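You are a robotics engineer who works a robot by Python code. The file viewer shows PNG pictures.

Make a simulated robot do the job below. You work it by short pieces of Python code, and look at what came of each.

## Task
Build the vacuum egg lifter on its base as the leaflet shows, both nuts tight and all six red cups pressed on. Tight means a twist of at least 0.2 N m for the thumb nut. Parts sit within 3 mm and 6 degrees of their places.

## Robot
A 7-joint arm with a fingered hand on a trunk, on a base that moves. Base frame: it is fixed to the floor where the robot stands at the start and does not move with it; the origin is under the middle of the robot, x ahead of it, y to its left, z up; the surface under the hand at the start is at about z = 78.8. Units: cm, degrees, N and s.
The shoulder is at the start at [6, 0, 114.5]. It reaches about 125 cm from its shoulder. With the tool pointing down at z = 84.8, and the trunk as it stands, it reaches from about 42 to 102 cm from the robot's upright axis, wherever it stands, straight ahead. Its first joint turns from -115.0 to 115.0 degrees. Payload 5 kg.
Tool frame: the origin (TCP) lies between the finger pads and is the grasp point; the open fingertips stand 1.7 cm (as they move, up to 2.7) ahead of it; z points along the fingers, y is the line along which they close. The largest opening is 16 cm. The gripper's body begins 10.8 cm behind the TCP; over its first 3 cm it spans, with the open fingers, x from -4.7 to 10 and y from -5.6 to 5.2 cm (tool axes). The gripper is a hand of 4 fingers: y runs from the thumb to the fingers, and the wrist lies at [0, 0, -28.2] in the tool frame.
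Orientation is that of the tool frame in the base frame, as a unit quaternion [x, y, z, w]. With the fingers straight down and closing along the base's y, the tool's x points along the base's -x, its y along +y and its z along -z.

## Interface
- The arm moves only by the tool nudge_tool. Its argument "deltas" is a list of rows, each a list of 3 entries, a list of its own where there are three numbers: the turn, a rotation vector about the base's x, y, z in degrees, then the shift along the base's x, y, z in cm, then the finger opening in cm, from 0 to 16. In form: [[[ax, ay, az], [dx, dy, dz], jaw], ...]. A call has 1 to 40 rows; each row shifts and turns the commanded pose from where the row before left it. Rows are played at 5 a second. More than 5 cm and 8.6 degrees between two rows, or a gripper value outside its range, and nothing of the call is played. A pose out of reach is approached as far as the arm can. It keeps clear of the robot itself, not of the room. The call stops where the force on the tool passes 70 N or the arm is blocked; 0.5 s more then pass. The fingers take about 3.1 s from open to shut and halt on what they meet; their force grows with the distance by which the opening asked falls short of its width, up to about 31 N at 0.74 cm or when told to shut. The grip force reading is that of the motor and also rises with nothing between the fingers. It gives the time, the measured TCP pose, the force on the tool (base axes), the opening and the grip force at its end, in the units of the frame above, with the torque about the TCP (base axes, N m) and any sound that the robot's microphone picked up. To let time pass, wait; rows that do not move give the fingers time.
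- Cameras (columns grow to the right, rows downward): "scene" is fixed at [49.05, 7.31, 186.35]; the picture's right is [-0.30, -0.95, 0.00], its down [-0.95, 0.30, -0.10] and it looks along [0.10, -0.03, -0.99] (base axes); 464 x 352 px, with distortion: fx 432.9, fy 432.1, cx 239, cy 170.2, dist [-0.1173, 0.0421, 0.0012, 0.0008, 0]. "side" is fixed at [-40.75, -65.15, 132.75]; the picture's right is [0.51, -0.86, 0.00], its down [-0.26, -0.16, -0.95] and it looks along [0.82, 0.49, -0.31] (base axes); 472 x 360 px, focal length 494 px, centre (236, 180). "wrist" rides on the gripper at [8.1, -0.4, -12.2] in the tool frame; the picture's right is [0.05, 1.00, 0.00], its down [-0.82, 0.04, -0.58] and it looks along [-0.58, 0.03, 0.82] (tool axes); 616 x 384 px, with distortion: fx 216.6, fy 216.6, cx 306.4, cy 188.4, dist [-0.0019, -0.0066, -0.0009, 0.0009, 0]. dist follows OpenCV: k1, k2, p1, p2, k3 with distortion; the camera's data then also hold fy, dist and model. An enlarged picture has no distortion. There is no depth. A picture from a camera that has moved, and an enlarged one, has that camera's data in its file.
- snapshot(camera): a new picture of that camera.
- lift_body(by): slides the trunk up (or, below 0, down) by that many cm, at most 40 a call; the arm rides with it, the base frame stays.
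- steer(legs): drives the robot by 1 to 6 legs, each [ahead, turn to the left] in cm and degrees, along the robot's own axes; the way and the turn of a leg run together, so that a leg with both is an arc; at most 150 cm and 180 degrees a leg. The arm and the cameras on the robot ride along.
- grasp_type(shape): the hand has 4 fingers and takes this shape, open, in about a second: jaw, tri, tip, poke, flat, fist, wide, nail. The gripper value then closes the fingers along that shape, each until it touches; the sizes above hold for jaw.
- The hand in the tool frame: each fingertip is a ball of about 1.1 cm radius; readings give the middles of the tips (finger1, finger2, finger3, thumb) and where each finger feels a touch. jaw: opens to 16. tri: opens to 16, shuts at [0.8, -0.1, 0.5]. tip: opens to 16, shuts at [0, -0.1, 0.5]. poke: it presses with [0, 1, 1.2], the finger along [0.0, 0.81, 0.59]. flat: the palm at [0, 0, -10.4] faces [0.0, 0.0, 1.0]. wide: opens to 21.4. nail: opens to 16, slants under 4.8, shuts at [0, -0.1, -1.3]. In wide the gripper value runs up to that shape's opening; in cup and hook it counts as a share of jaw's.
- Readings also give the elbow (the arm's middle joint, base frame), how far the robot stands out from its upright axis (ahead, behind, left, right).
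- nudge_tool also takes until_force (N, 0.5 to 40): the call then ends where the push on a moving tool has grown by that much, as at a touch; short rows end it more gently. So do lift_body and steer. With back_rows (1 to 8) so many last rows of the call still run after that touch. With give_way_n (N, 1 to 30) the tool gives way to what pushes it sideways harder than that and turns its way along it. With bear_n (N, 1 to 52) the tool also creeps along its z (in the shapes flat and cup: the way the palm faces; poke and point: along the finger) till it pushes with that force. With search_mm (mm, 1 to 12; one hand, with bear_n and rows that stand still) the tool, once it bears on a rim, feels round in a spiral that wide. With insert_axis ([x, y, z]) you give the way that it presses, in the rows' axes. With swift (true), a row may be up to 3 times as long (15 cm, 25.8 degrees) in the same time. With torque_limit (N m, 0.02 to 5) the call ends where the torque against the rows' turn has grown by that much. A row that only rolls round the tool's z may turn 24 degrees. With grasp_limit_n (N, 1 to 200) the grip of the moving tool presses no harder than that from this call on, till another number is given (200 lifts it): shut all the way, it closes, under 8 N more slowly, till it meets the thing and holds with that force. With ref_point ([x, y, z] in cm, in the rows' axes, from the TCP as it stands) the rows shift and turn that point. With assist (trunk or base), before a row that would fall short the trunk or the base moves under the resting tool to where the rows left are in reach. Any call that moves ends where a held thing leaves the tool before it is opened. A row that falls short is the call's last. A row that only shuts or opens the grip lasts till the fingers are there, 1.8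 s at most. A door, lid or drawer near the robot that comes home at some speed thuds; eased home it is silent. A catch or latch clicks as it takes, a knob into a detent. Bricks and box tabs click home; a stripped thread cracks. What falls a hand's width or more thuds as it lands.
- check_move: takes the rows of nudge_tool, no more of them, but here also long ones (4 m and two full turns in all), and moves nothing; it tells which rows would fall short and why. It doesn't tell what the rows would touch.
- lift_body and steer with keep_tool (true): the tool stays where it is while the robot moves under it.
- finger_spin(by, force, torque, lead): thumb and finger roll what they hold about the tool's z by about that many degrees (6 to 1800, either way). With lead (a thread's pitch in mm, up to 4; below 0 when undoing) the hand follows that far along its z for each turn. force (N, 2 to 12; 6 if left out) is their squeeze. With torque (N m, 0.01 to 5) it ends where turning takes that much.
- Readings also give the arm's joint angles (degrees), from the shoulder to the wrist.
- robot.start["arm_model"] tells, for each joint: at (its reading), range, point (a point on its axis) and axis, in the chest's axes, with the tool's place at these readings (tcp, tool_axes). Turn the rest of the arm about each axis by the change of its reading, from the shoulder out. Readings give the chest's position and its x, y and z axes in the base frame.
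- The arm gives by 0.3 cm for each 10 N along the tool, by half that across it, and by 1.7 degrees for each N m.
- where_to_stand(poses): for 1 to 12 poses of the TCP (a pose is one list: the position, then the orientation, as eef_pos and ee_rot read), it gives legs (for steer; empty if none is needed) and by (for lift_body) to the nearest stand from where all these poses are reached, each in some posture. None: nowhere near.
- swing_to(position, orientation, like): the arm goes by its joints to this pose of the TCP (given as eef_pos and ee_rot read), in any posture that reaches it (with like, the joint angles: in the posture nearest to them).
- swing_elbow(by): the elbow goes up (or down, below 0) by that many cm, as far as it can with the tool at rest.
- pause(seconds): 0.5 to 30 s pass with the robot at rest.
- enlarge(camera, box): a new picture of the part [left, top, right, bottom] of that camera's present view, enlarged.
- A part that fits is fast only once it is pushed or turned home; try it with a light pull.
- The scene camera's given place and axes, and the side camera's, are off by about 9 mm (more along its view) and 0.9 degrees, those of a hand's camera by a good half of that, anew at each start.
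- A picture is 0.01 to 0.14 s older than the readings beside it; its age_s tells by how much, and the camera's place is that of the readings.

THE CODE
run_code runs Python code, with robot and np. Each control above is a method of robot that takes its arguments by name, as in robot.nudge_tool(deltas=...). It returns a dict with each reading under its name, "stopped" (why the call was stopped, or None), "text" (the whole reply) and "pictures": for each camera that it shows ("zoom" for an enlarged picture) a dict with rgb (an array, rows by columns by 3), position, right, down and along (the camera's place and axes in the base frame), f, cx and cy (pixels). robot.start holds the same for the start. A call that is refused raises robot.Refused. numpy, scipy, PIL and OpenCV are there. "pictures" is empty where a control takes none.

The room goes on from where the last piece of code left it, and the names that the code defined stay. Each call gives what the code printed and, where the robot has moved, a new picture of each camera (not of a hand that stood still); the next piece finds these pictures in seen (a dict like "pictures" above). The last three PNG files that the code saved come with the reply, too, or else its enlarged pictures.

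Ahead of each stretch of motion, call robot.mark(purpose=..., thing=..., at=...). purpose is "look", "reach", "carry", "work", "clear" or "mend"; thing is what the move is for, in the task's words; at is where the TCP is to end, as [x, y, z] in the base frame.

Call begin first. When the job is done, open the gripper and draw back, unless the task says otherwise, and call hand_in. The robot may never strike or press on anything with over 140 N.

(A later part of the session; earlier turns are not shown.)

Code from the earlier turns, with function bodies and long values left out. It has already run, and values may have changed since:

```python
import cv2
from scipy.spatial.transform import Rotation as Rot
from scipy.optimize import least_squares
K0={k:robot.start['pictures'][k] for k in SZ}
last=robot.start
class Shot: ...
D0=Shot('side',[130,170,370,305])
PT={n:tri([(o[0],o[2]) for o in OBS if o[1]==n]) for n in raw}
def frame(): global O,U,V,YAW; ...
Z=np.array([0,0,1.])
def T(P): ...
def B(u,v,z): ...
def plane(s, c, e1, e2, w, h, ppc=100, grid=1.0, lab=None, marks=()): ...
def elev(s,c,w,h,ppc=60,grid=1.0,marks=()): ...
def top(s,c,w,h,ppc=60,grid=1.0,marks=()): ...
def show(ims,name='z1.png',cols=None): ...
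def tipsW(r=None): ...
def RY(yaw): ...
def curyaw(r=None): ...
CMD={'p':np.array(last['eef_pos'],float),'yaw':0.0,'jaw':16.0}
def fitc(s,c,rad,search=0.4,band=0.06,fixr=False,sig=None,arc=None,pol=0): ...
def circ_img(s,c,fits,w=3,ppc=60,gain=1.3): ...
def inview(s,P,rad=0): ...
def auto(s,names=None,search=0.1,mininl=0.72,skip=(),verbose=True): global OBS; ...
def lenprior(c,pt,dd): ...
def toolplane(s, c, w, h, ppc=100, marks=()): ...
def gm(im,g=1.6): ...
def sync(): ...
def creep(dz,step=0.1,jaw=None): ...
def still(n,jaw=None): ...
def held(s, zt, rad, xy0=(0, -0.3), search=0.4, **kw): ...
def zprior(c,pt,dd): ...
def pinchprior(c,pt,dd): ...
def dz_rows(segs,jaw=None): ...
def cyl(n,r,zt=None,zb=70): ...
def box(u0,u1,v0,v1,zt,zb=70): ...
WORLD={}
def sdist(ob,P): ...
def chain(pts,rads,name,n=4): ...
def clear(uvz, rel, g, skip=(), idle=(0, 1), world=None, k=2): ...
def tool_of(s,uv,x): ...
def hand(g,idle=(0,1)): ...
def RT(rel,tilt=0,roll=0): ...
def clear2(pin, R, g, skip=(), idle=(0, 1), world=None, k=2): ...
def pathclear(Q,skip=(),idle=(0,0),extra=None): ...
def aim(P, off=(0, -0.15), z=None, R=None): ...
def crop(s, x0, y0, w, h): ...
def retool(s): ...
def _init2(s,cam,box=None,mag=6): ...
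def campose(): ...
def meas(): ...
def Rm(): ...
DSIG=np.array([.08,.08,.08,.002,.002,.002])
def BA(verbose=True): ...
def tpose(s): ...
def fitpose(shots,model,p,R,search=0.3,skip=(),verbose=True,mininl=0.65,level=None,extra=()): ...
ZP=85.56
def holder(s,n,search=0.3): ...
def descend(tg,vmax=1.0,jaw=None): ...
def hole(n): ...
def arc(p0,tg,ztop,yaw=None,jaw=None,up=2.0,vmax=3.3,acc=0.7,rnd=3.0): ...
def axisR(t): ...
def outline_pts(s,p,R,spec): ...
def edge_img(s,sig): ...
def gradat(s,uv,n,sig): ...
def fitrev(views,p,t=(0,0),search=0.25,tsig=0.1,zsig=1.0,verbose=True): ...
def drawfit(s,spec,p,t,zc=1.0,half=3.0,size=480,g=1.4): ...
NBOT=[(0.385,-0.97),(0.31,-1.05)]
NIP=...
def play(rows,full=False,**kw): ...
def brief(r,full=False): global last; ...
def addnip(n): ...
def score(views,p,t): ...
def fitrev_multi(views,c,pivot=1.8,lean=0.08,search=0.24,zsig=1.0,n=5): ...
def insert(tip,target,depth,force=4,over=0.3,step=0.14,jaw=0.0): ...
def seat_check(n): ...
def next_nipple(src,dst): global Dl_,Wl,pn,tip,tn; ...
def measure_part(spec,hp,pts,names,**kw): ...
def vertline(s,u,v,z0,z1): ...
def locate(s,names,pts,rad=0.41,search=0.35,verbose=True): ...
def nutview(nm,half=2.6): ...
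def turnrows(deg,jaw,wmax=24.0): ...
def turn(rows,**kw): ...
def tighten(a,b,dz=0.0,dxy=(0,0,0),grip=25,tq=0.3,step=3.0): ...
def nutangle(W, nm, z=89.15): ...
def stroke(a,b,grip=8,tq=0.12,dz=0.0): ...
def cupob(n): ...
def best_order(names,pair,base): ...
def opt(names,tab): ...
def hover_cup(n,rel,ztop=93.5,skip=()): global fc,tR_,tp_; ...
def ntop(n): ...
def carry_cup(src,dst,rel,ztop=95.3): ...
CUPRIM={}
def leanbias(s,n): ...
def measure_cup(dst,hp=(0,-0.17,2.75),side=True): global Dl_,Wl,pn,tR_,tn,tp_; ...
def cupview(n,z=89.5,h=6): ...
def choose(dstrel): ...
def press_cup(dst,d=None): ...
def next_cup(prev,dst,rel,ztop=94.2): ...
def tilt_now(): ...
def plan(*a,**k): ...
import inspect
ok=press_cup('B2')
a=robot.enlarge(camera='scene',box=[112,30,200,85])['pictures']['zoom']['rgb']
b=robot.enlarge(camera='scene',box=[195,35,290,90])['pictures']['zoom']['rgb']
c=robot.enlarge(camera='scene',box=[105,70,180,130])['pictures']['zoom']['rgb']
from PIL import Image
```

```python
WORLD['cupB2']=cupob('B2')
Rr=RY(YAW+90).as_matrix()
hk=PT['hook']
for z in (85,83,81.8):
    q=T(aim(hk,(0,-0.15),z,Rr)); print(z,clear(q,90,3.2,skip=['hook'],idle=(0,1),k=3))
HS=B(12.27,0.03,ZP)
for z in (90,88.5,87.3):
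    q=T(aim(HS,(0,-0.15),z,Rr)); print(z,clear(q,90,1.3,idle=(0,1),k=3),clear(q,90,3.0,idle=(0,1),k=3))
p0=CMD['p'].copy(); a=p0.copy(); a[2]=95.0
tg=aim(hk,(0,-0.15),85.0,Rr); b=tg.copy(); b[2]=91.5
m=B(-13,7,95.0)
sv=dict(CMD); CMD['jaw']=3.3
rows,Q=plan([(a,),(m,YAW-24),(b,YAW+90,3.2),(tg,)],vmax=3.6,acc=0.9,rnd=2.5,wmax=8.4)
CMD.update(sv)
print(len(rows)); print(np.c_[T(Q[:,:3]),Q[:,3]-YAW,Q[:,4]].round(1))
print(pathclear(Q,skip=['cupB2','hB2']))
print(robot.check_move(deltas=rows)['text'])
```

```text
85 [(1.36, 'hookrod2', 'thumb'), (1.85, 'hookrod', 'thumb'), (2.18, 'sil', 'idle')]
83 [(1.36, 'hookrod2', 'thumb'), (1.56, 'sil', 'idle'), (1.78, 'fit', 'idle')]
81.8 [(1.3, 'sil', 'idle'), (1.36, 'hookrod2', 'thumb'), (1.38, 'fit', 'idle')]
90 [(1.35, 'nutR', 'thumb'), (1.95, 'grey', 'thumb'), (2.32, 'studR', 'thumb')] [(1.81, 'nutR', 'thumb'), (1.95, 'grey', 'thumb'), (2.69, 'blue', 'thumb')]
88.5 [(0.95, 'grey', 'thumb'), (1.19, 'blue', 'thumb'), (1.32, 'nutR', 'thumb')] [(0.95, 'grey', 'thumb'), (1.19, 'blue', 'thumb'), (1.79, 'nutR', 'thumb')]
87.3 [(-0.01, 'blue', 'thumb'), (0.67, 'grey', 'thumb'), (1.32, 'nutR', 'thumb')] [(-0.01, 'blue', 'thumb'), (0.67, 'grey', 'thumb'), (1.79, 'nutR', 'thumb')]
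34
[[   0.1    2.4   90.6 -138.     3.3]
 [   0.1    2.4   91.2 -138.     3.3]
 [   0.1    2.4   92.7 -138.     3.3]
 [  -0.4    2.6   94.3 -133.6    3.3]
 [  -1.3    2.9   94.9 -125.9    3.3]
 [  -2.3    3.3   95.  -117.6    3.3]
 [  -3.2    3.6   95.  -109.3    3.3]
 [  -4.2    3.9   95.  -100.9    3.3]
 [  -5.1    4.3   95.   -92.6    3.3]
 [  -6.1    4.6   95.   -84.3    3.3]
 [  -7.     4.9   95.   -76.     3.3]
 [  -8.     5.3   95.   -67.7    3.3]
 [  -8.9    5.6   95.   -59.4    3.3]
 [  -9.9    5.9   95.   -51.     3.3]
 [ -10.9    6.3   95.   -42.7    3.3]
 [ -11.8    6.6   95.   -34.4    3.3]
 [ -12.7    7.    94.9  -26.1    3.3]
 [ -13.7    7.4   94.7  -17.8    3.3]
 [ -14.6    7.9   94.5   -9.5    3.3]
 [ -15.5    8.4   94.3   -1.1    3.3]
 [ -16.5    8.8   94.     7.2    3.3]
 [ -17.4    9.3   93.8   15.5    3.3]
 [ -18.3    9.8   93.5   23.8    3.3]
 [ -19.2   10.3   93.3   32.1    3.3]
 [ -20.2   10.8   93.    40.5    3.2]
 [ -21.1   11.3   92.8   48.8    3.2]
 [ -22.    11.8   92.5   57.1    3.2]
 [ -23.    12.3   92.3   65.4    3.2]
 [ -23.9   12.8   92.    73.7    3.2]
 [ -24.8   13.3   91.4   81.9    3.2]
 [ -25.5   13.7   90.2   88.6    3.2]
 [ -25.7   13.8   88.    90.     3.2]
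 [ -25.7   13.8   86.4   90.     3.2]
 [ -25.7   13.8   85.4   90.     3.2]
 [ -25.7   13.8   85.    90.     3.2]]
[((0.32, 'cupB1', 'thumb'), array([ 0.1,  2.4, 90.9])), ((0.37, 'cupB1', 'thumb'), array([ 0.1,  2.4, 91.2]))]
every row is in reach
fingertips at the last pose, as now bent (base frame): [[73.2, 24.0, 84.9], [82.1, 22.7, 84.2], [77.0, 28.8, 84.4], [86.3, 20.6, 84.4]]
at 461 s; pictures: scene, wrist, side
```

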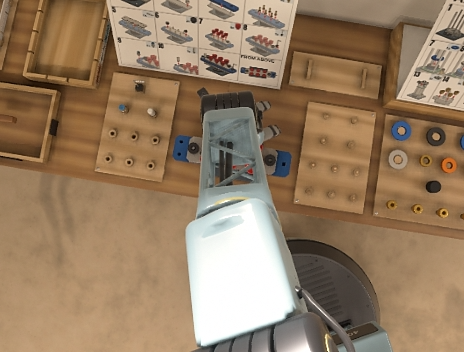

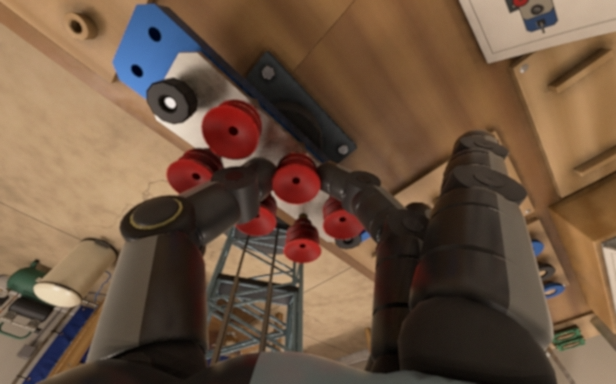

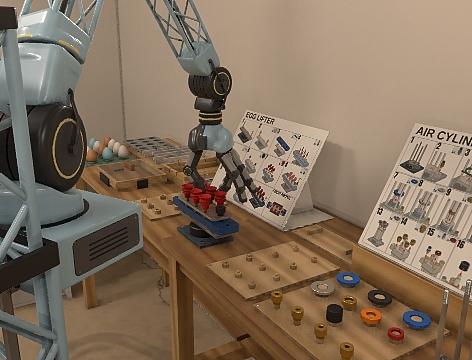

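```python
robot.mark(purpose='clear',thing='red cup',at=list(CMD['p']+[0,0,4]))
play(still(1,3.4))
p0=CMD['p'].copy(); a=p0.copy(); a[2]=95.3
tg=aim(hk,(0,-0.15),84.6,Rr); b=tg.copy(); b[2]=91.5
rows,Q=plan([(a,),(B(-13,7,95.0),YAW-24),(b,YAW+90,3.0),(tg,)],vmax=3.6,acc=0.9,rnd=2.2,wmax=8.4)
print(len(rows),pathclear(Q,skip=['cupB2','hB2']))
robot.mark(purpose='reach',thing='hook',at=list(aim(hk,(0,-0.15),81.8,Rr)))
r=play(rows); 
W=Shot('wrist',[215,40,400,220]); print(tpose(W)[0]-CMD['p'])
show([gm(top(W,hk,5,5,110,0.5,[hk]),1.5),gm(elev(W,hk,5,8,70,0.5,[hk]),1.5)],'z1.png')
```

```text
t 462.8 uvz [-0.172  2.144 90.37 ] rel -138.0 F [-0.2, -1.4, -0.5] Tq [0.0, -0.04, 0.03] w 3.38 gf 0.0
    mean force: [-0.37, -0.2, 0.93]
    read-cmd [-0.087  0.217 -0.141] -0.01 tips [0.0, 2.79, 0.7] [-0.09, -3.0, 0.39] idle [2.98, 11.61, -0.82]
34 [((0.31, 'cupB1', 'thumb'), array([ 0.1,  2.4, 90.9])), ((0.36, 'cupB1', 'thumb'), array([ 0.1,  2.4, 91.2]))]
t 470.1 uvz [-25.804  13.53   84.51 ] rel 89.7 F [0.0, 0.1, 0.2] Tq [0.04, 0.0, -0.02] w 3.1 gf 0.0
    read-cmd [-0.189  0.196 -0.091] -0.14 tips [0.01, 2.61, 0.58] [-0.02, -2.84, 0.37] idle [3.0, 12.3, -1.56]
[-0.229  0.186 -0.091]
at 470 s; pictures: scene, wrist, side, z1.png
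```

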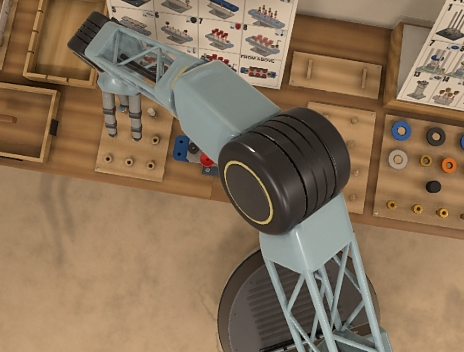

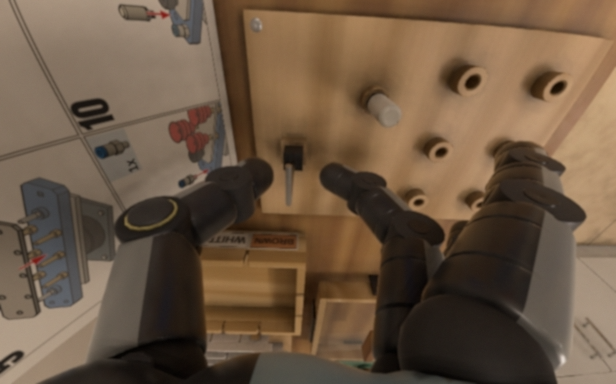

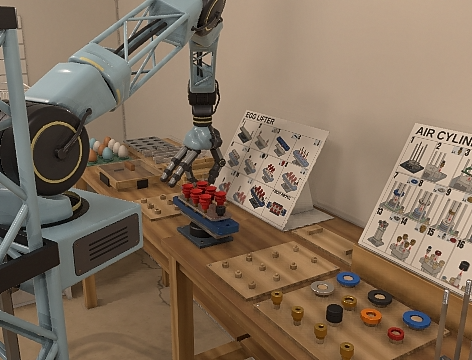

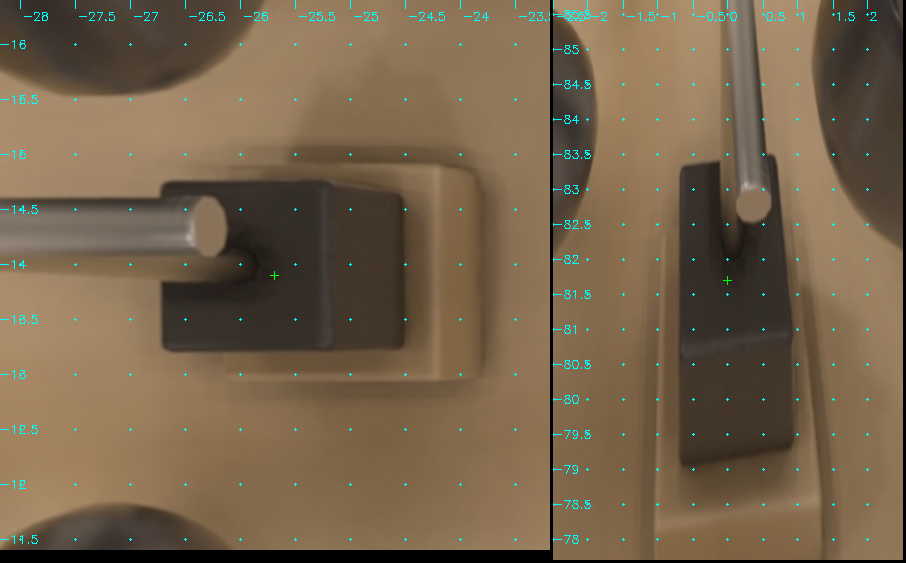

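```python
print({k:T(v).round(2) for k,v in PT.items() if k.startswith('np') or k in('fit','sil','hook')})
print({k:np.round(v[1:],2) for k,v in WORLD.items() if k.startswith('np')})
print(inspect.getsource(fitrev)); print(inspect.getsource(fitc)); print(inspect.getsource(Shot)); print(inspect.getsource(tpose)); print(DSIG)
```

```text
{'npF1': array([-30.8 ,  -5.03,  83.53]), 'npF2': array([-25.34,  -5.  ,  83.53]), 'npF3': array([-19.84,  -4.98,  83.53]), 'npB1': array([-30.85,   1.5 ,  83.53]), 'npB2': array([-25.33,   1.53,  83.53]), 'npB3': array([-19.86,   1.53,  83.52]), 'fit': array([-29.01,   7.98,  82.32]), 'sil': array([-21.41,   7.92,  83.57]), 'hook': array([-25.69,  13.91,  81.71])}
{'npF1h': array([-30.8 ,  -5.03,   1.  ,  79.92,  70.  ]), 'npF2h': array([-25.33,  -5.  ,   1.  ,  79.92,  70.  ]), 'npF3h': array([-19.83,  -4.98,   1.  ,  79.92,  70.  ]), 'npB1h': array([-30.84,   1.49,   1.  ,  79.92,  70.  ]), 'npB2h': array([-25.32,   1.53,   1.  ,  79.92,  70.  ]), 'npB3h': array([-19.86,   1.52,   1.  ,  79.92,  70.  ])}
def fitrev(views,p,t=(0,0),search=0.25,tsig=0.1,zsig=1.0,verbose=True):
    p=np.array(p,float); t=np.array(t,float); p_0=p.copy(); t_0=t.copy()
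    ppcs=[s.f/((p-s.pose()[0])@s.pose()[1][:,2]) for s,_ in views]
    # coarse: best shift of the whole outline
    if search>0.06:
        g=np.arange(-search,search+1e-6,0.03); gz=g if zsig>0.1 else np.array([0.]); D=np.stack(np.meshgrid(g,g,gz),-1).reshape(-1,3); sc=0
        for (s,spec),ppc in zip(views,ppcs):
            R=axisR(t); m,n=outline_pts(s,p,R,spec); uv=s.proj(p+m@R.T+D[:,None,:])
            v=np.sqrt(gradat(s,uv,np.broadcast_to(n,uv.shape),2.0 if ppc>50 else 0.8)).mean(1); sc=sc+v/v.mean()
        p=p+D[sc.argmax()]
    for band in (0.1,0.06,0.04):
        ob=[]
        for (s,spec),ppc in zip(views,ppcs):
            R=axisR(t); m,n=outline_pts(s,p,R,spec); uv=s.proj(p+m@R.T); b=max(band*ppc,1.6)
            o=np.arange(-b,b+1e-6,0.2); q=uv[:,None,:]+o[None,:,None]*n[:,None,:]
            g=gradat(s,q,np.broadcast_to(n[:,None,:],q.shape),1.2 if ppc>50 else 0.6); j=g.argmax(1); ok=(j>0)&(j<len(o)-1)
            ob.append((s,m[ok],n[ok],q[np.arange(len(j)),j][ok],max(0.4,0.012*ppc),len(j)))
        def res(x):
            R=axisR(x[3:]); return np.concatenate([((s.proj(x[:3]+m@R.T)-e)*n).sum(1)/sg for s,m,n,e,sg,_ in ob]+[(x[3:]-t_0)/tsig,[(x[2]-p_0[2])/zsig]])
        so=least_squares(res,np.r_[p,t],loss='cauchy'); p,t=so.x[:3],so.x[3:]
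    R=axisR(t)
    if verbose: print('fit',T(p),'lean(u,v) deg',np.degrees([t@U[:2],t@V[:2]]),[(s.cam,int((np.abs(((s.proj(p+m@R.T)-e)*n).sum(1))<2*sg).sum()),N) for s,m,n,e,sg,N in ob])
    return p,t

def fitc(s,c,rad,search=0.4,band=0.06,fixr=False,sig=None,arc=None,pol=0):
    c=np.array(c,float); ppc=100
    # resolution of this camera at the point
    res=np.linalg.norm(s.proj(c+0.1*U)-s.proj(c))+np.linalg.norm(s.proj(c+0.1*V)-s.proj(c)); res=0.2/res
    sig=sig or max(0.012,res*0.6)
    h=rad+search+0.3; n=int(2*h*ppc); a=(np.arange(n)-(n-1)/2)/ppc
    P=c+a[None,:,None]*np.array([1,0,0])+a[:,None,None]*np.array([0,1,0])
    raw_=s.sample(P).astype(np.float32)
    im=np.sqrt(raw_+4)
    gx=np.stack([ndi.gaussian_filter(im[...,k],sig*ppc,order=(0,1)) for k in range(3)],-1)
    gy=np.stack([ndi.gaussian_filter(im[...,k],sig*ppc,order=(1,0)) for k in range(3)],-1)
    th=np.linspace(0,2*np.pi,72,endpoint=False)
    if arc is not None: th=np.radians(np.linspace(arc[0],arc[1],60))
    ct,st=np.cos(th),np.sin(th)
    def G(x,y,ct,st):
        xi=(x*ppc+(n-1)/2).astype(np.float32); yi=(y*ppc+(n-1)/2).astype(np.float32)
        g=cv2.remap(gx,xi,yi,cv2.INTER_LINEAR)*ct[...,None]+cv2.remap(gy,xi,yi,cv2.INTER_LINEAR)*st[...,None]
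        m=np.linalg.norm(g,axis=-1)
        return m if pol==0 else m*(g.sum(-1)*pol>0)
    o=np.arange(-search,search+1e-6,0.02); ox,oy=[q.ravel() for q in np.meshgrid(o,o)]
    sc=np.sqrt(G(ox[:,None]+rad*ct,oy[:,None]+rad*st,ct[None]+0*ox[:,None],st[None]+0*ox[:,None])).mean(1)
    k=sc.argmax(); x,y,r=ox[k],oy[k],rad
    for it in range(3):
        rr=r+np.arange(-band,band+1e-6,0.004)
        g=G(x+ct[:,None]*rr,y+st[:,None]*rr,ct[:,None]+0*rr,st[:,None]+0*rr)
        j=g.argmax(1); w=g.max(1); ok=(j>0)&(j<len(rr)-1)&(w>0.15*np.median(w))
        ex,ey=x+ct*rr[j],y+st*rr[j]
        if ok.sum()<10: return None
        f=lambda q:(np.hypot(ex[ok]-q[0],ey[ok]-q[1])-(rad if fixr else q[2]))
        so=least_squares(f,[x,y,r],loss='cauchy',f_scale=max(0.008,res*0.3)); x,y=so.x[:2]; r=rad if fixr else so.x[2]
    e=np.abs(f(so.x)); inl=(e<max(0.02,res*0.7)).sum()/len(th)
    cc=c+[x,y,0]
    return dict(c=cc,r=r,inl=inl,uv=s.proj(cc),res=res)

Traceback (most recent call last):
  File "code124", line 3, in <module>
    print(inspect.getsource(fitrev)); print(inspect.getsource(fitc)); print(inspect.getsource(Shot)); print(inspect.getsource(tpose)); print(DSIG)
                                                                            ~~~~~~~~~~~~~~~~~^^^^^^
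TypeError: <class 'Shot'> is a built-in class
at 470 s; pictures: none, as the robot has not moved
```

```python
W=Shot('wrist',[240,40,600,230])
nm=['npB3','npB2','npB1','npF3']
locate(W,nm+['sil'],[PT[k]*[1,1,0]+79.92*Z for k in nm]+[PT['sil']],[0.41]*4+[0.55],search=0.45)
tp_,tR_=tpose(W); print('vision-cmd',T(tp_)-T(CMD['p']), T(tp_))
def fitseg(views,p,R,psig=(1,1,1),rsig=(0.05,0.05,0.1),bands=(0.2,0.1,0.05,0.04),verbose=True):
    # views: (shot,[(a,b,n),...]) segments in the part's frame
    p0=np.array(p,float); x=np.zeros(6)
    pose=lambda x:(p0+x[:3],Rot.from_rotvec(x[3:]).as_matrix()@R)
    for band in bands:
        ob=[]; pp,RR=pose(x)
        for s,segs in views:
            ppc=s.f/((pp-s.pose()[0])@s.pose()[1][:,2]); M=[];N=[]
            for a,b,n in segs:
                a=np.array(a,float);b=np.array(b,float); t=np.linspace(0,1,n)[:,None]; M.append(a*(1-t)+b*t)
                d=s.proj(pp+RR@b)-s.proj(pp+RR@a); d/=np.linalg.norm(d); N.append(np.tile([-d[1],d[0]],(n,1)))
            m=np.vstack(M); n=np.vstack(N); uv=s.proj(pp+m@RR.T); b=max(band*ppc,1.6); o=np.arange(-b,b+1e-6,0.2)
            q=uv[:,None,:]+o[None,:,None]*n[:,None,:]
            g=gradat(s,q,np.broadcast_to(n[:,None,:],q.shape),1.2 if ppc>50 else 0.6); j=g.argmax(1); ok=(j>0)&(j<len(o)-1)
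            ob.append((s,m[ok],n[ok],q[np.arange(len(j)),j][ok],max(0.4,0.012*ppc),len(j)))
        def res(x):
            pp,RR=pose(x); return np.concatenate([((s.proj(pp+m@RR.T)-e)*n).sum(1)/sg for s,m,n,e,sg,_ in ob]+[x[:3]/psig,x[3:]/rsig])
        x=least_squares(res,x,loss='cauchy').x
    pp,RR=pose(x)
    if verbose: print('fit',T(pp),'rot uvz deg',np.degrees(Rot.from_matrix(RT.T@RR).as_rotvec()),[(s.cam,int((np.abs(((s.proj(pp+m@RR.T)-e)*n).sum(1))<2*sg).sum()),N) for s,m,n,e,sg,N in ob])
    return pp,RR
RT=np.stack([U,V,Z],1)
def drawseg(s,segs,p,R,half=2.0,size=500,zc=0,g=1.6):
    c=s.proj(p+R@[0,0,zc]); ppc=s.f/((p-s.pose()[0])@s.pose()[1][:,2]); h=half*ppc; k=size/(2*h)
    M=np.array([[k,0,size/2-k*c[0]],[0,k,size/2-k*c[1]]]); im=gm(cv2.warpAffine(s.rgb,M,(size,size),flags=cv2.INTER_CUBIC),g).copy()
    for a,b,n in segs:
        for t in np.linspace(0,1,n):
            q=M@np.r_[s.proj(p+R@(np.array(a)*(1-t)+np.array(b)*t)),1]; cv2.circle(im,(int(round(q[0])),int(round(q[1]))),1,(0,255,0),-1)
    return im
def cube(w=0.8,h=1.6,e=0.6):
    return [((-e,w,h),(e,w,h),7),((-e,-w,h),(e,-w,h),7),((-w,-w+0.1,h),(-w,-0.3,h),4),((w,-e,0),(w,e,0),7),((w,w,0.2),(w,w,h-0.2),6),((w,-w,0.2),(w,-w,h-0.2),6),((w,-e,h),(w,e,h),6)]
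print([k for k in vars(W)])
show([gm(top(W,B(-25.7,13.9,81.5),4,4,120,0.5),1.5),gm(top(W,B(-25.7,13.9,79.92),4,4,120,0.5),1.5)],'z1.png')
```

```text
locate [] [0. 0. 0.] [0. 0. 0.]
vision-cmd [-0.059 -0.289 -0.091] [-25.748  13.468  84.509]
['cam', 'p0', 'R0', 'f', 'cx', 'cy', 'im', 'tp', 'tR', 't', 'tips', 'd']
at 470 s; pictures: z1.png
```

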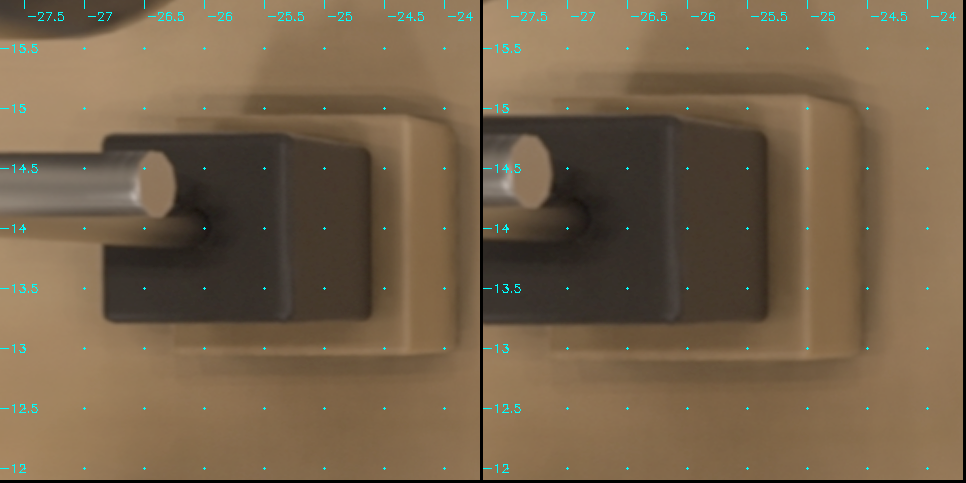

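```python
def drawseg(s,segs,p,R,half=2.0,size=500,zc=0,g=1.6):
    c=s.proj(p+R@[0,0,zc]); ppc=s.f/((p-s.pose()[0])@s.pose()[1][:,2]); h=half*ppc; k=size/(2*h)
    M=np.array([[k,0,size/2-k*c[0]],[0,k,size/2-k*c[1]]]); im=gm(cv2.warpAffine(s.im,M,(size,size),flags=cv2.INTER_CUBIC),g).copy()
    for a,b,n in segs:
        for t in np.linspace(0,1,n):
            q=M@np.r_[s.proj(p+R@(np.array(a)*(1-t)+np.array(b)*t)),1]; cv2.circle(im,(int(round(q[0])),int(round(q[1]))),1,(0,255,0),-1)
    return im
ph,Rh=fitseg([(W,cube(0.79,1.53))],B(-26.1,14.0,79.92),RT,psig=(1,1,0.02),rsig=(0.002,0.002,0.1),bands=(0.08,0.05,0.04))
print('in tool',(ph-tp_)@tR_)
show([drawseg(W,cube(0.79,1.53),ph,Rh,2,500,0.8)],'z1.png')
off=aim(ph,(0,-0.15),tp_[2],tR_)-tp_; tgc=CMD['p']+off; tgc[2]=79.92+1.62
print(T(tgc),clear(T(tgc),90,3.0,world={k:WORLD[k] for k in['leaf','sil','fit','crate']},idle=(0,1),k=4))
for n in nm: 
    f=fitc(W,PT[n]*[1,1,0]+79.92*Z,0.9,search=0.6); f2=fitc(W,PT[n]*[1,1,0]+79.92*Z,0.42,search=0.6)
    print(n,T(PT[n]),[(T(x['c']),round(x['r'],3),round(x['inl'],2)) for x in(f,f2) if x])
```

```text
fit [-26.113  13.997  79.912] rot uvz deg [ 0.002 -0.01   0.552] [('wrist', 38, 43)]
in tool [-0.367 -0.512  4.598]
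[-26.054  14.136  81.54 ] [(0.94, 'fit', 'idle'), (1.14, 'sil', 'idle'), (1.57, 'leaf', 'thumb'), (8.55, 'crate', 'idle')]
npB3 [-19.861   1.528  83.524] [(array([-19.697,   2.15 ,  79.92 ]), np.float64(0.953), np.float64(0.42)), (array([-19.828,   1.471,  79.92 ]), np.float64(0.471), np.float64(1.0))]
npB2 [-25.327   1.533  83.528] [(array([-25.397,   1.393,  79.92 ]), np.float64(0.953), np.float64(0.86)), (array([-25.351,   1.461,  79.92 ]), np.float64(0.469), np.float64(1.0))]
npB1 [-30.852   1.497  83.534] [(array([-31.179,   1.092,  79.92 ]), np.float64(0.915), np.float64(0.39)), (array([-30.872,   1.445,  79.92 ]), np.float64(0.465), np.float64(1.0))]
npF3 [-19.838  -4.984  83.532] [(array([-19.832,  -5.145,  79.92 ]), np.float64(0.951), np.float64(0.83)), (array([-19.817,  -5.041,  79.92 ]), np.float64(0.468), np.float64(1.0))]
at 470 s; pictures: z1.png
```

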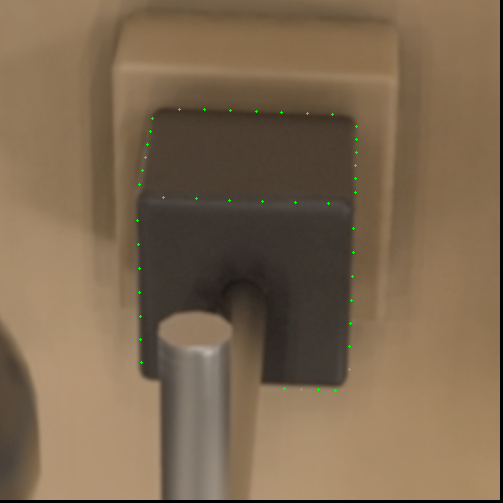

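```python
locate(W,nm,[PT[k]*[1,1,0]+79.92*Z for k in nm],0.468,search=0.3)
tp_,tR_=tpose(W); print('vision-cmd',T(tp_)-T(CMD['p']))
ph,Rh=fitseg([(W,cube(0.79,1.53))],B(-26.1,14.05,79.92),RT,psig=(1,1,0.02),rsig=(0.002,0.002,0.1),bands=(0.1,0.05,0.04))
print('in tool',(ph-tp_)@tR_)
CMD['p']=tp_.copy(); HOOK0=ph.copy()
tg=aim(ph,(0,-0.15),79.92+1.62,tR_)
robot.mark(purpose='reach',thing='hook',at=list(tg))
r=play(descend(tg,vmax=0.9,jaw=2.6)+still(1,2.0)+still(2,0.0),grasp_limit_n=8)
W=Shot('wrist',[240,90,360,260]); tp_,tR_=tpose(W)
ph2,Rh2=fitseg([(W,cube(0.79,1.53))],tp_+tR_@[0,-0.15,1.62],RT,psig=(1,1,0.3),rsig=(0.03,0.03,0.1),bands=(0.15,0.08,0.04))
print('in tool',(ph2-tp_)@tR_)
show([drawseg(W,cube(0.79,1.53),ph2,Rh2,2.6,600,0.8)],'z1.png')
```

```text
locate [('npB3', 1.2), ('npB2', 1.7), ('npB1', 0.2), ('npF3', 0.9)] [ 0.036  0.026 -0.075] [0.005 0.085 0.04 ]
vision-cmd [-0.099 -0.268 -0.166]
fit [-26.147  14.016  79.805] rot uvz deg [ 0.072 -2.914  0.123] [('wrist', 37, 43)]
in tool [-0.364 -0.517  4.63 ]
t 472.9 uvz [-26.203  13.887  81.8  ] rel 89.7 F [0.4, 0.3, -0.1] Tq [-0.02, -0.01, 0.02] w 1.39 gf 7.8
    mean force: [0.0, 0.02, 0.22] | touch: [-, [-0.05, 0.76, 0.66], -, [0.0, -0.78, 0.37]]
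    read-cmd [-0.032  0.065  0.237] -0.17 tips [-0.03, 1.63, 0.62] [0.06, -1.84, 0.33] idle [3.04, 11.55, -0.78]
fit [-26.247  13.971  79.753] rot uvz deg [ 3.746 -3.141 -0.919] [('wrist', 34, 43)]
in tool [-0.073 -0.237  2.001]
at 473 s; pictures: scene, wrist, side, z1.png
```

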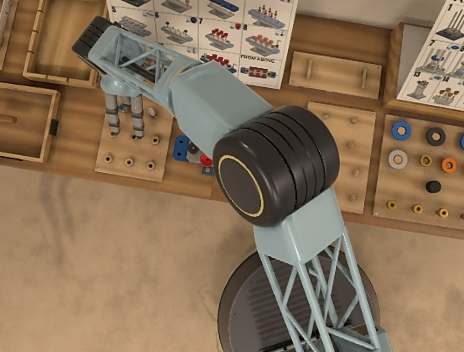

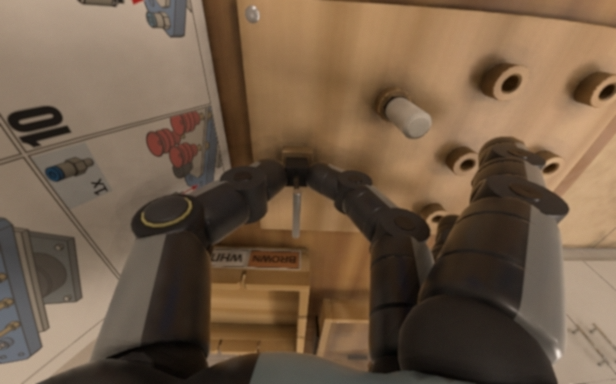

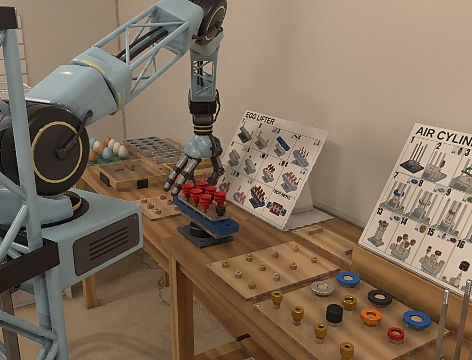

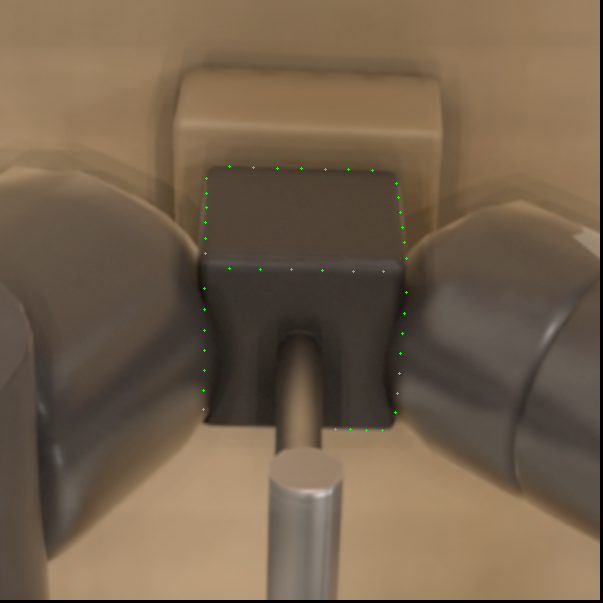

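```python
W=Shot('wrist',[240,50,616,260]); 
locate(W,nm,[PT[k]*[1,1,0]+79.92*Z for k in nm],0.468,search=0.4)
tp_,tR_=tpose(W); print('vision',T(tp_),'cmd',T(CMD['p']),'cam',T(W.pose()[0]))
c=B(-26.1,14.0,79.92)
show([gm(top(W,c+1.45*Z,4,3,140,0.25),1.7),gm(top(W,c,4,3,140,0.25),1.7)],'z1.png')
# plane of the cube's front face
show([gm(plane(W,B(-25.33,14.0,80.6),V,Z,3,3,160,0.25,(14.0,80.6)),1.7),gm(plane(W,B(-25.02,14.0,79.6),V,Z,3,3,160,0.25,(14.0,79.6)),1.7)],'z2.png')
```

```text
locate [('npB3', 1.2), ('npB2', 0.8), ('npF3', 0.6)] [ 0.107 -0.025 -0.162] [-0.021  0.054  0.037]
vision [-26.204  13.837  81.592] cmd [-26.147  13.866  81.54 ] cam [-18.09   13.734  93.895]
at 473 s; pictures: z1.png, z2.png
```

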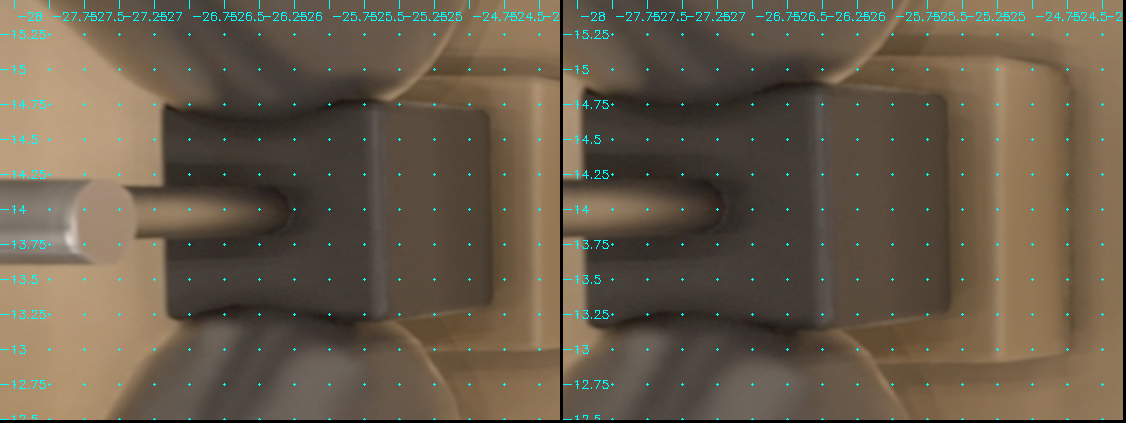

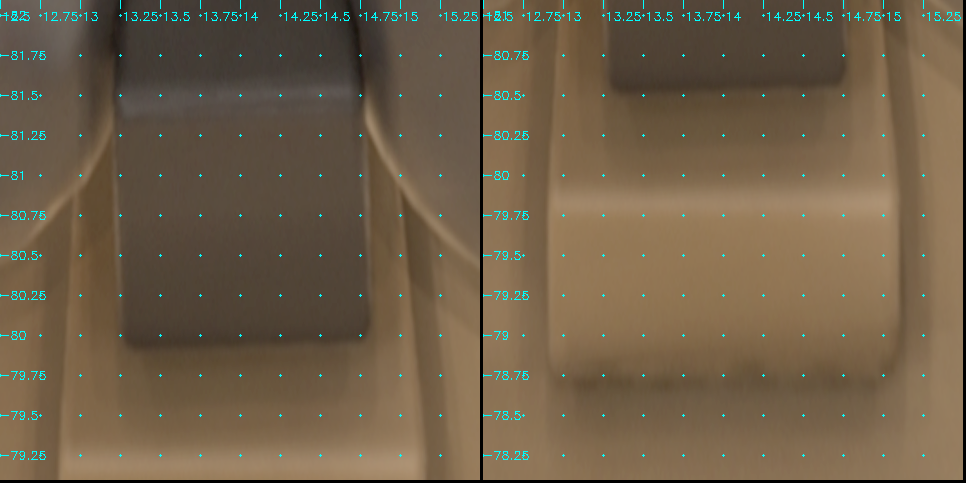

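```python
CMD['p']=tp_.copy()
for k in('hook','hookrod','hookrod2'): WORLD.pop(k,None)
p0=CMD['p'].copy(); Rr=RY(YAW+90).as_matrix()
tg=aim(HS,(0.03,-0.15),89.45,Rr)
a0=p0+[0,0,1.4]; a=p0.copy(); a[2]=95.2; a=a+2.0*U-1.0*V; b=tg.copy(); b[2]=95.2
rows0=creep(0.3,0.3,0.0)+creep(0.5,0.5,0.0)
sv=dict(CMD); CMD['p']=p0+[0,0,0.8]
rows,Q=plan([(p0+[0,0,5.0],),(a,),(b,YAW+90),(tg,)],vmax=3.8,acc=0.8,rnd=2.6,wmax=8.3); CMD.update(sv)
Q2=Q.copy(); Q2[:,4]=1.6; print(len(rows),pathclear(Q2,idle=(0,1)))
pegs=T(Q[:,:3])-[0,0,2.75]; print(np.round(pegs,1))
print(robot.check_move(deltas=rows0+rows)['text'])
```

```text
21 [((1.37, 'nutR', 'thumb'), array([12.2, -0.1, 89.8])), ((1.37, 'nutR', 'thumb'), array([12.2, -0.1, 89.6]))]
[[-26.2  13.8  79.6]
 [-26.2  13.8  80.2]
 [-26.2  13.8  81.5]
 [-26.1  13.8  83.5]
 [-25.6  13.6  86.2]
 [-24.9  13.2  89.7]
 [-22.8  12.4  92.3]
 [-19.5  11.2  92.4]
 [-16.1  10.   92.4]
 [-12.7   8.8  92.4]
 [ -9.3   7.6  92.4]
 [ -6.    6.4  92.4]
 [ -2.6   5.1  92.4]
 [  0.8   3.9  92.4]
 [  4.2   2.7  92.4]
 [  7.5   1.6  92.4]
 [ 10.3   0.6  92.4]
 [ 12.   -0.   91.1]
 [ 12.2  -0.1  89.2]
 [ 12.2  -0.1  87.9]
 [ 12.2  -0.1  87. ]
 [ 12.2  -0.1  86.7]]
every row is in reach
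fingertips at the last pose, as now bent (base frame): [[42.8, -3.1, 90.2], [53.0, -5.0, 88.8], [45.5, 2.2, 90.2], [56.0, -6.6, 89.1]]
at 473 s; pictures: scene, wrist, side
```

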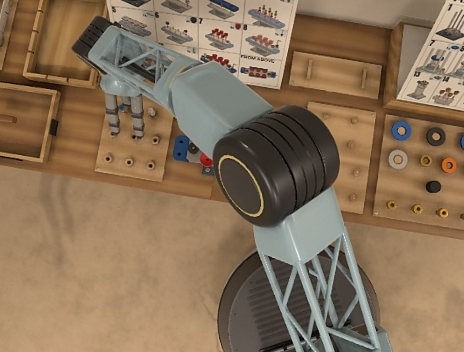

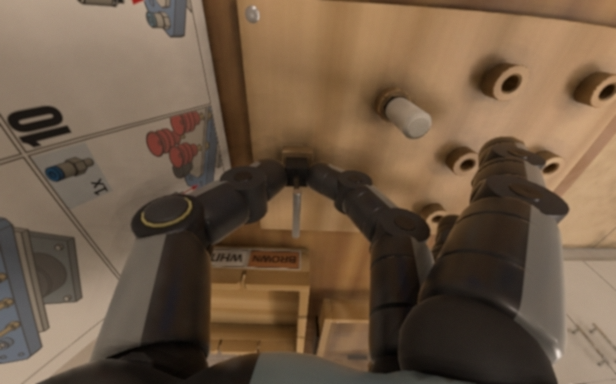

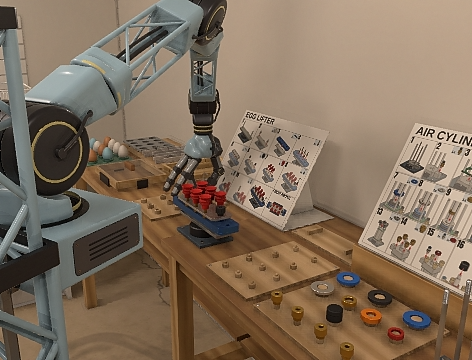

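```python
robot.mark(purpose='carry',thing='hook',at=list(aim(HS,(0.03,-0.15),87.25,Rr)))
r=play(rows0+rows)
W=Shot('wrist',[200,20,400,260]); tp_,tR_=tpose(W); print('vision',T(tp_),'cmd',T(CMD['p']))
c=tp_+tR_@[0,-0.15,2.2]
uv=(D0.projn(c)*K0['side']['f']+[236,180]); D=Shot('side',[uv[0]-39,uv[1]-38,uv[0]+39,uv[1]+21.9])
show([gm(top(W,HS,6,6,100,0.5,[HS]),1.6),gm(elev(D,HS+2.5*Z,6,7,86,0.5,[HS]),1.6)],'z1.png')
```

```text
t 477.9 uvz [12.061 -0.005 89.53 ] rel 89.7 F [0.6, -0.1, 0.2] Tq [0.02, -0.02, -0.01] w 1.39 gf 7.9
    touch: [-, [0.02, 0.77, 0.57], -, [0.06, -0.8, 0.42]]
    read-cmd [0.065 0.026 0.063] -0.21 tips [-0.03, 1.63, 0.62] [0.06, -1.84, 0.33] idle [2.95, 9.42, 0.49]
vision [12.313 -0.144 89.495] cmd [12.24 -0.12 89.45]
at 478 s; pictures: scene, wrist, side, z1.png
```

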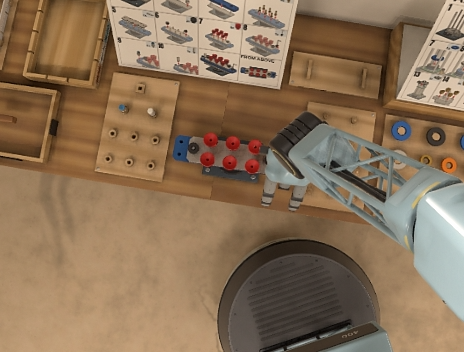

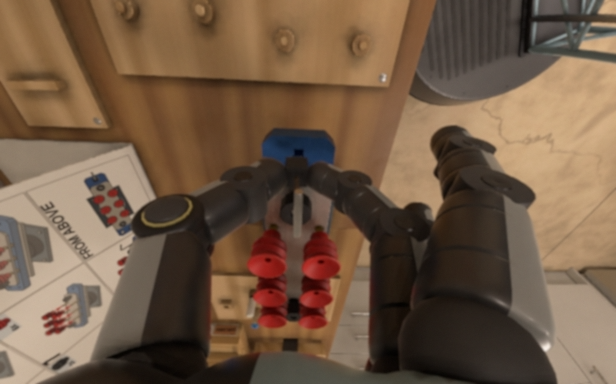

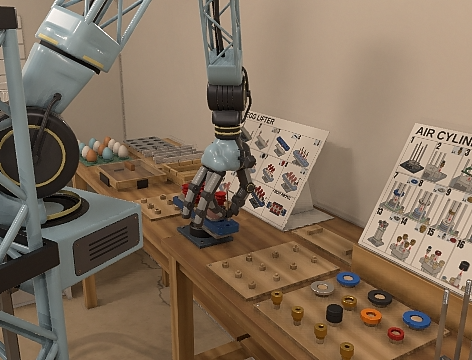

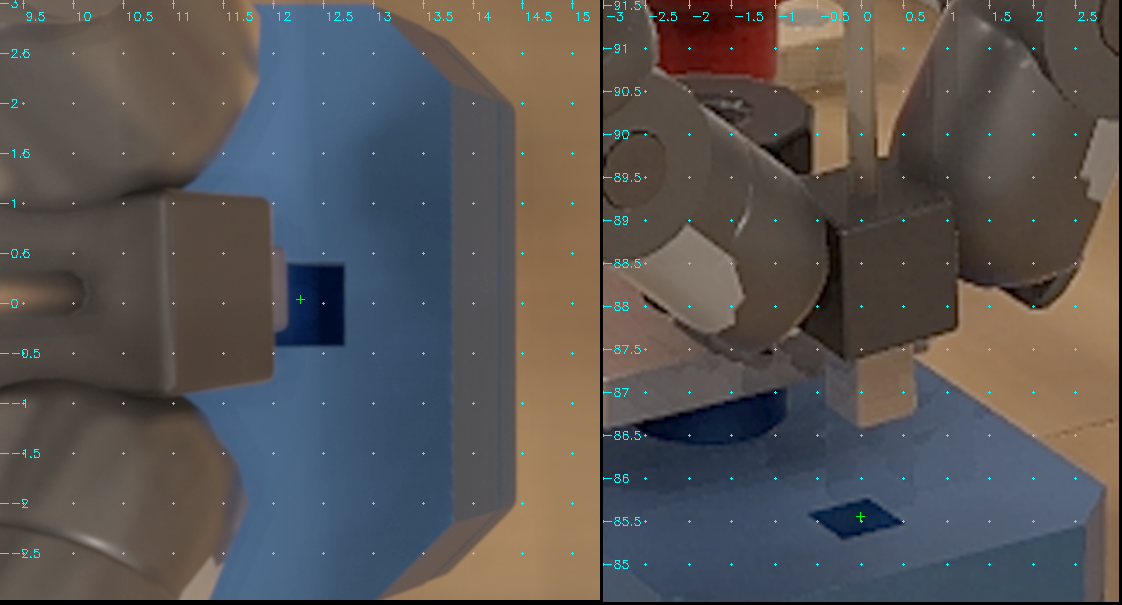

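```python
W=Shot('wrist',[230,110,370,300])
on=['F3','B3']
def sq(w,e=0.3): return [((w,-e,0),(w,e,0),7),((-0.1,w,0),(e,w,0),5),((-0.1,-w,0),(e,-w,0),5)]
endseg=[((1.48,-1.8,0),(1.48,1.8,0),9),((0.0,3.0,0),(0.5,3.0,0),3),((0.0,-3.0,0),(0.5,-3.0,0),3)]
locate(W,['rim'+n for n in on],[CUPRIM[n] for n in on],1.595,search=0.3)
hw,Rhw=fitseg([(W,sq(0.41))],HS,RT,psig=(1,1,0.001),rsig=(1e-4,1e-4,0.02),bands=(0.15,0.06,0.04))
e=0.28;w=0.41
hs_,Rhs=fitseg([(D,[((w,-e,0),(w,e,0),6),((-w,-e,0),(-w,e,0),6),((-e,w,0),(e,w,0),6),((-e,-w,0),(e,-w,0),6)])],HS,RT,psig=(0.1,0.1,0.1),rsig=(1e-4,1e-4,0.01),bands=(0.1,0.06,0.04))
sh=T(hs_)-T(hw); print('side-wrist',sh)
pw=0.385; L=1.05
HW=[((-0.6,0.78,1.5),(-0.55,0.78,1.5),2),((0.78,-0.6,0.02),(0.78,0.6,0.02),7),((0.78,0.78,0.2),(0.78,0.78,1.2),6),((0.78,-0.78,0.2),(0.78,-0.78,1.2),6),((pw,-0.25,-L),(pw,0.25,-L),6),((pw,pw,-L+0.06),(pw,pw,-L+0.17),2),((pw,-pw,-L+0.06),(pw,-pw,-L+0.17),2)][1:]
HD=[((pw,pw,-0.3),(pw,pw,-0.9),6),((-pw,-pw,-0.45),(-pw,-pw,-0.9),5),((pw,-0.25,-L),(pw,0.25,-L),5),((-0.25,-pw,-L),(0.25,-pw,-L),4),((0.78,0.78,0.15),(0.78,0.78,0.6),4),((0.78,-0.6,0),(0.78,0.6,0),7),((0.78,-0.78,0.2),(0.78,-0.78,1.3),6),((0.78,-0.6,1.52),(0.78,0.6,1.52),6),((-0.3,-0.78,0),(0.6,-0.78,0),5)]
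D2=D; 
import copy
D2=copy.copy(D); D2.p0=D.p0-(hs_-hw)
print(D.pose()[0]-D2.pose()[0], hs_-hw)
tp_,tR_=tpose(W)
pk,Rk=fitseg([(W,HW),(D2,HD)],tp_+tR_@[0.03,-0.25,1.67],RT,psig=(1,1,1),rsig=(0.03,0.03,0.05),bands=(0.15,0.08,0.04))
tip=pk+Rk@[0,0,-L]; print('tip',T(tip),'hole',T(hw),'d',T(hw)-T(tip),'in tool',(pk-tp_)@tR_,'vision-cmd',T(tp_)-T(CMD['p']))
show([drawseg(W,HW,pk,Rk,2,500,0),drawseg(D2,HD,pk,Rk,2,500,0)],'z1.png')
show([drawseg(W,sq(0.41),hw,Rhw,1.2,400,0),drawseg(D2,sq(0.41),hw,Rhw,1.2,400,0)],'z2.png')
```

```text
locate [('rimB3', 0.0)] [ 0.046 -0.015  0.018] [ 0.004 -0.001 -0.011]
fit [12.289  0.028 85.56 ] rot uvz deg [ 0.     0.    -0.024] [('wrist', 17, 17)]
fit [12.265 -0.033 85.533] rot uvz deg [0.    0.    0.068] [('side', 24, 24)]
side-wrist [-0.024 -0.061 -0.027]
[-0.043  0.049 -0.027] [-0.043  0.049 -0.027]
fit [12.417  0.12  87.897] rot uvz deg [2.184 0.948 0.151] [('wrist', 29, 29), ('side', 43, 48)]
tip [12.4    0.16  86.848] hole [12.289  0.028 85.56 ] d [-0.111 -0.132 -1.288] in tool [ 0.112 -0.21   1.617] vision-cmd [0.066 0.024 0.063]
at 478 s; pictures: z1.png, z2.png
```

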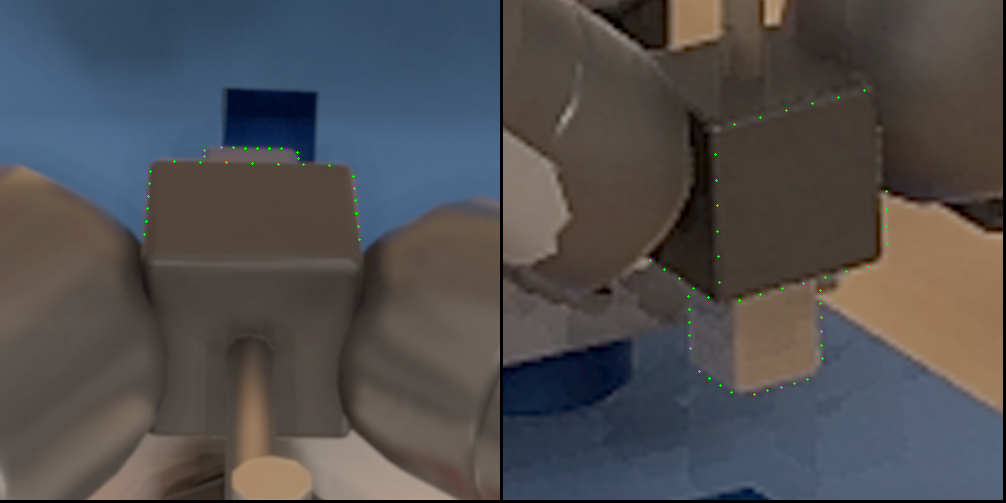

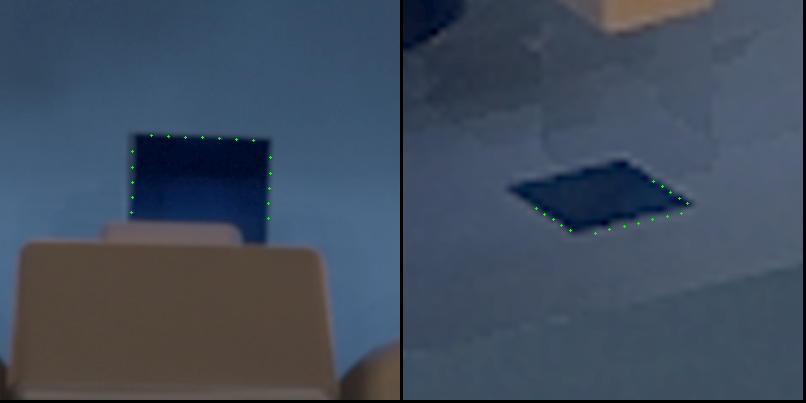

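```python
CMD['p']=tp_.copy()
robot.mark(purpose='work',thing='hook',at=list(CMD['p']+hw-tip-[0,0,1.05]))
e=insert(tip,hw+0.012*V,1.05,force=4,over=0.2,step=0.13); print(e)
D=Shot('side',[uv[0]-39,uv[1]-32,uv[0]+39,uv[1]+27.9]); D.p0=D.p0-(hs_-hw)
W=Shot('wrist',[240,110,360,260])
show([drawseg(D,HD[4:],hw,RT,2.4,550,0.8),gm(top(W,hw,5,5,110,0.5,[hw]),1.6)],'z1.png')
```

```text
t 481.0 uvz [12.13  -0.138 87.34 ] rel 90.4 F [1.2, -0.3, 0.9] Tq [0.04, 0.12, 0.02] w 1.29 gf 7.6
    touch: [-, [-0.04, 0.76, 0.55], -, [0.04, -0.93, 0.26]] | heard: snap
    read-cmd [ 0.058 -0.049  0.305] 0.19 tips [-0.05, 1.3, 0.55] [0.02, -1.6, 0.31] idle [2.95, 9.42, 0.49]
went 2.5378337931104085 expected 2.3378337931104083
0.20000000000000018
at 481 s; pictures: scene, wrist, side, z1.png
```

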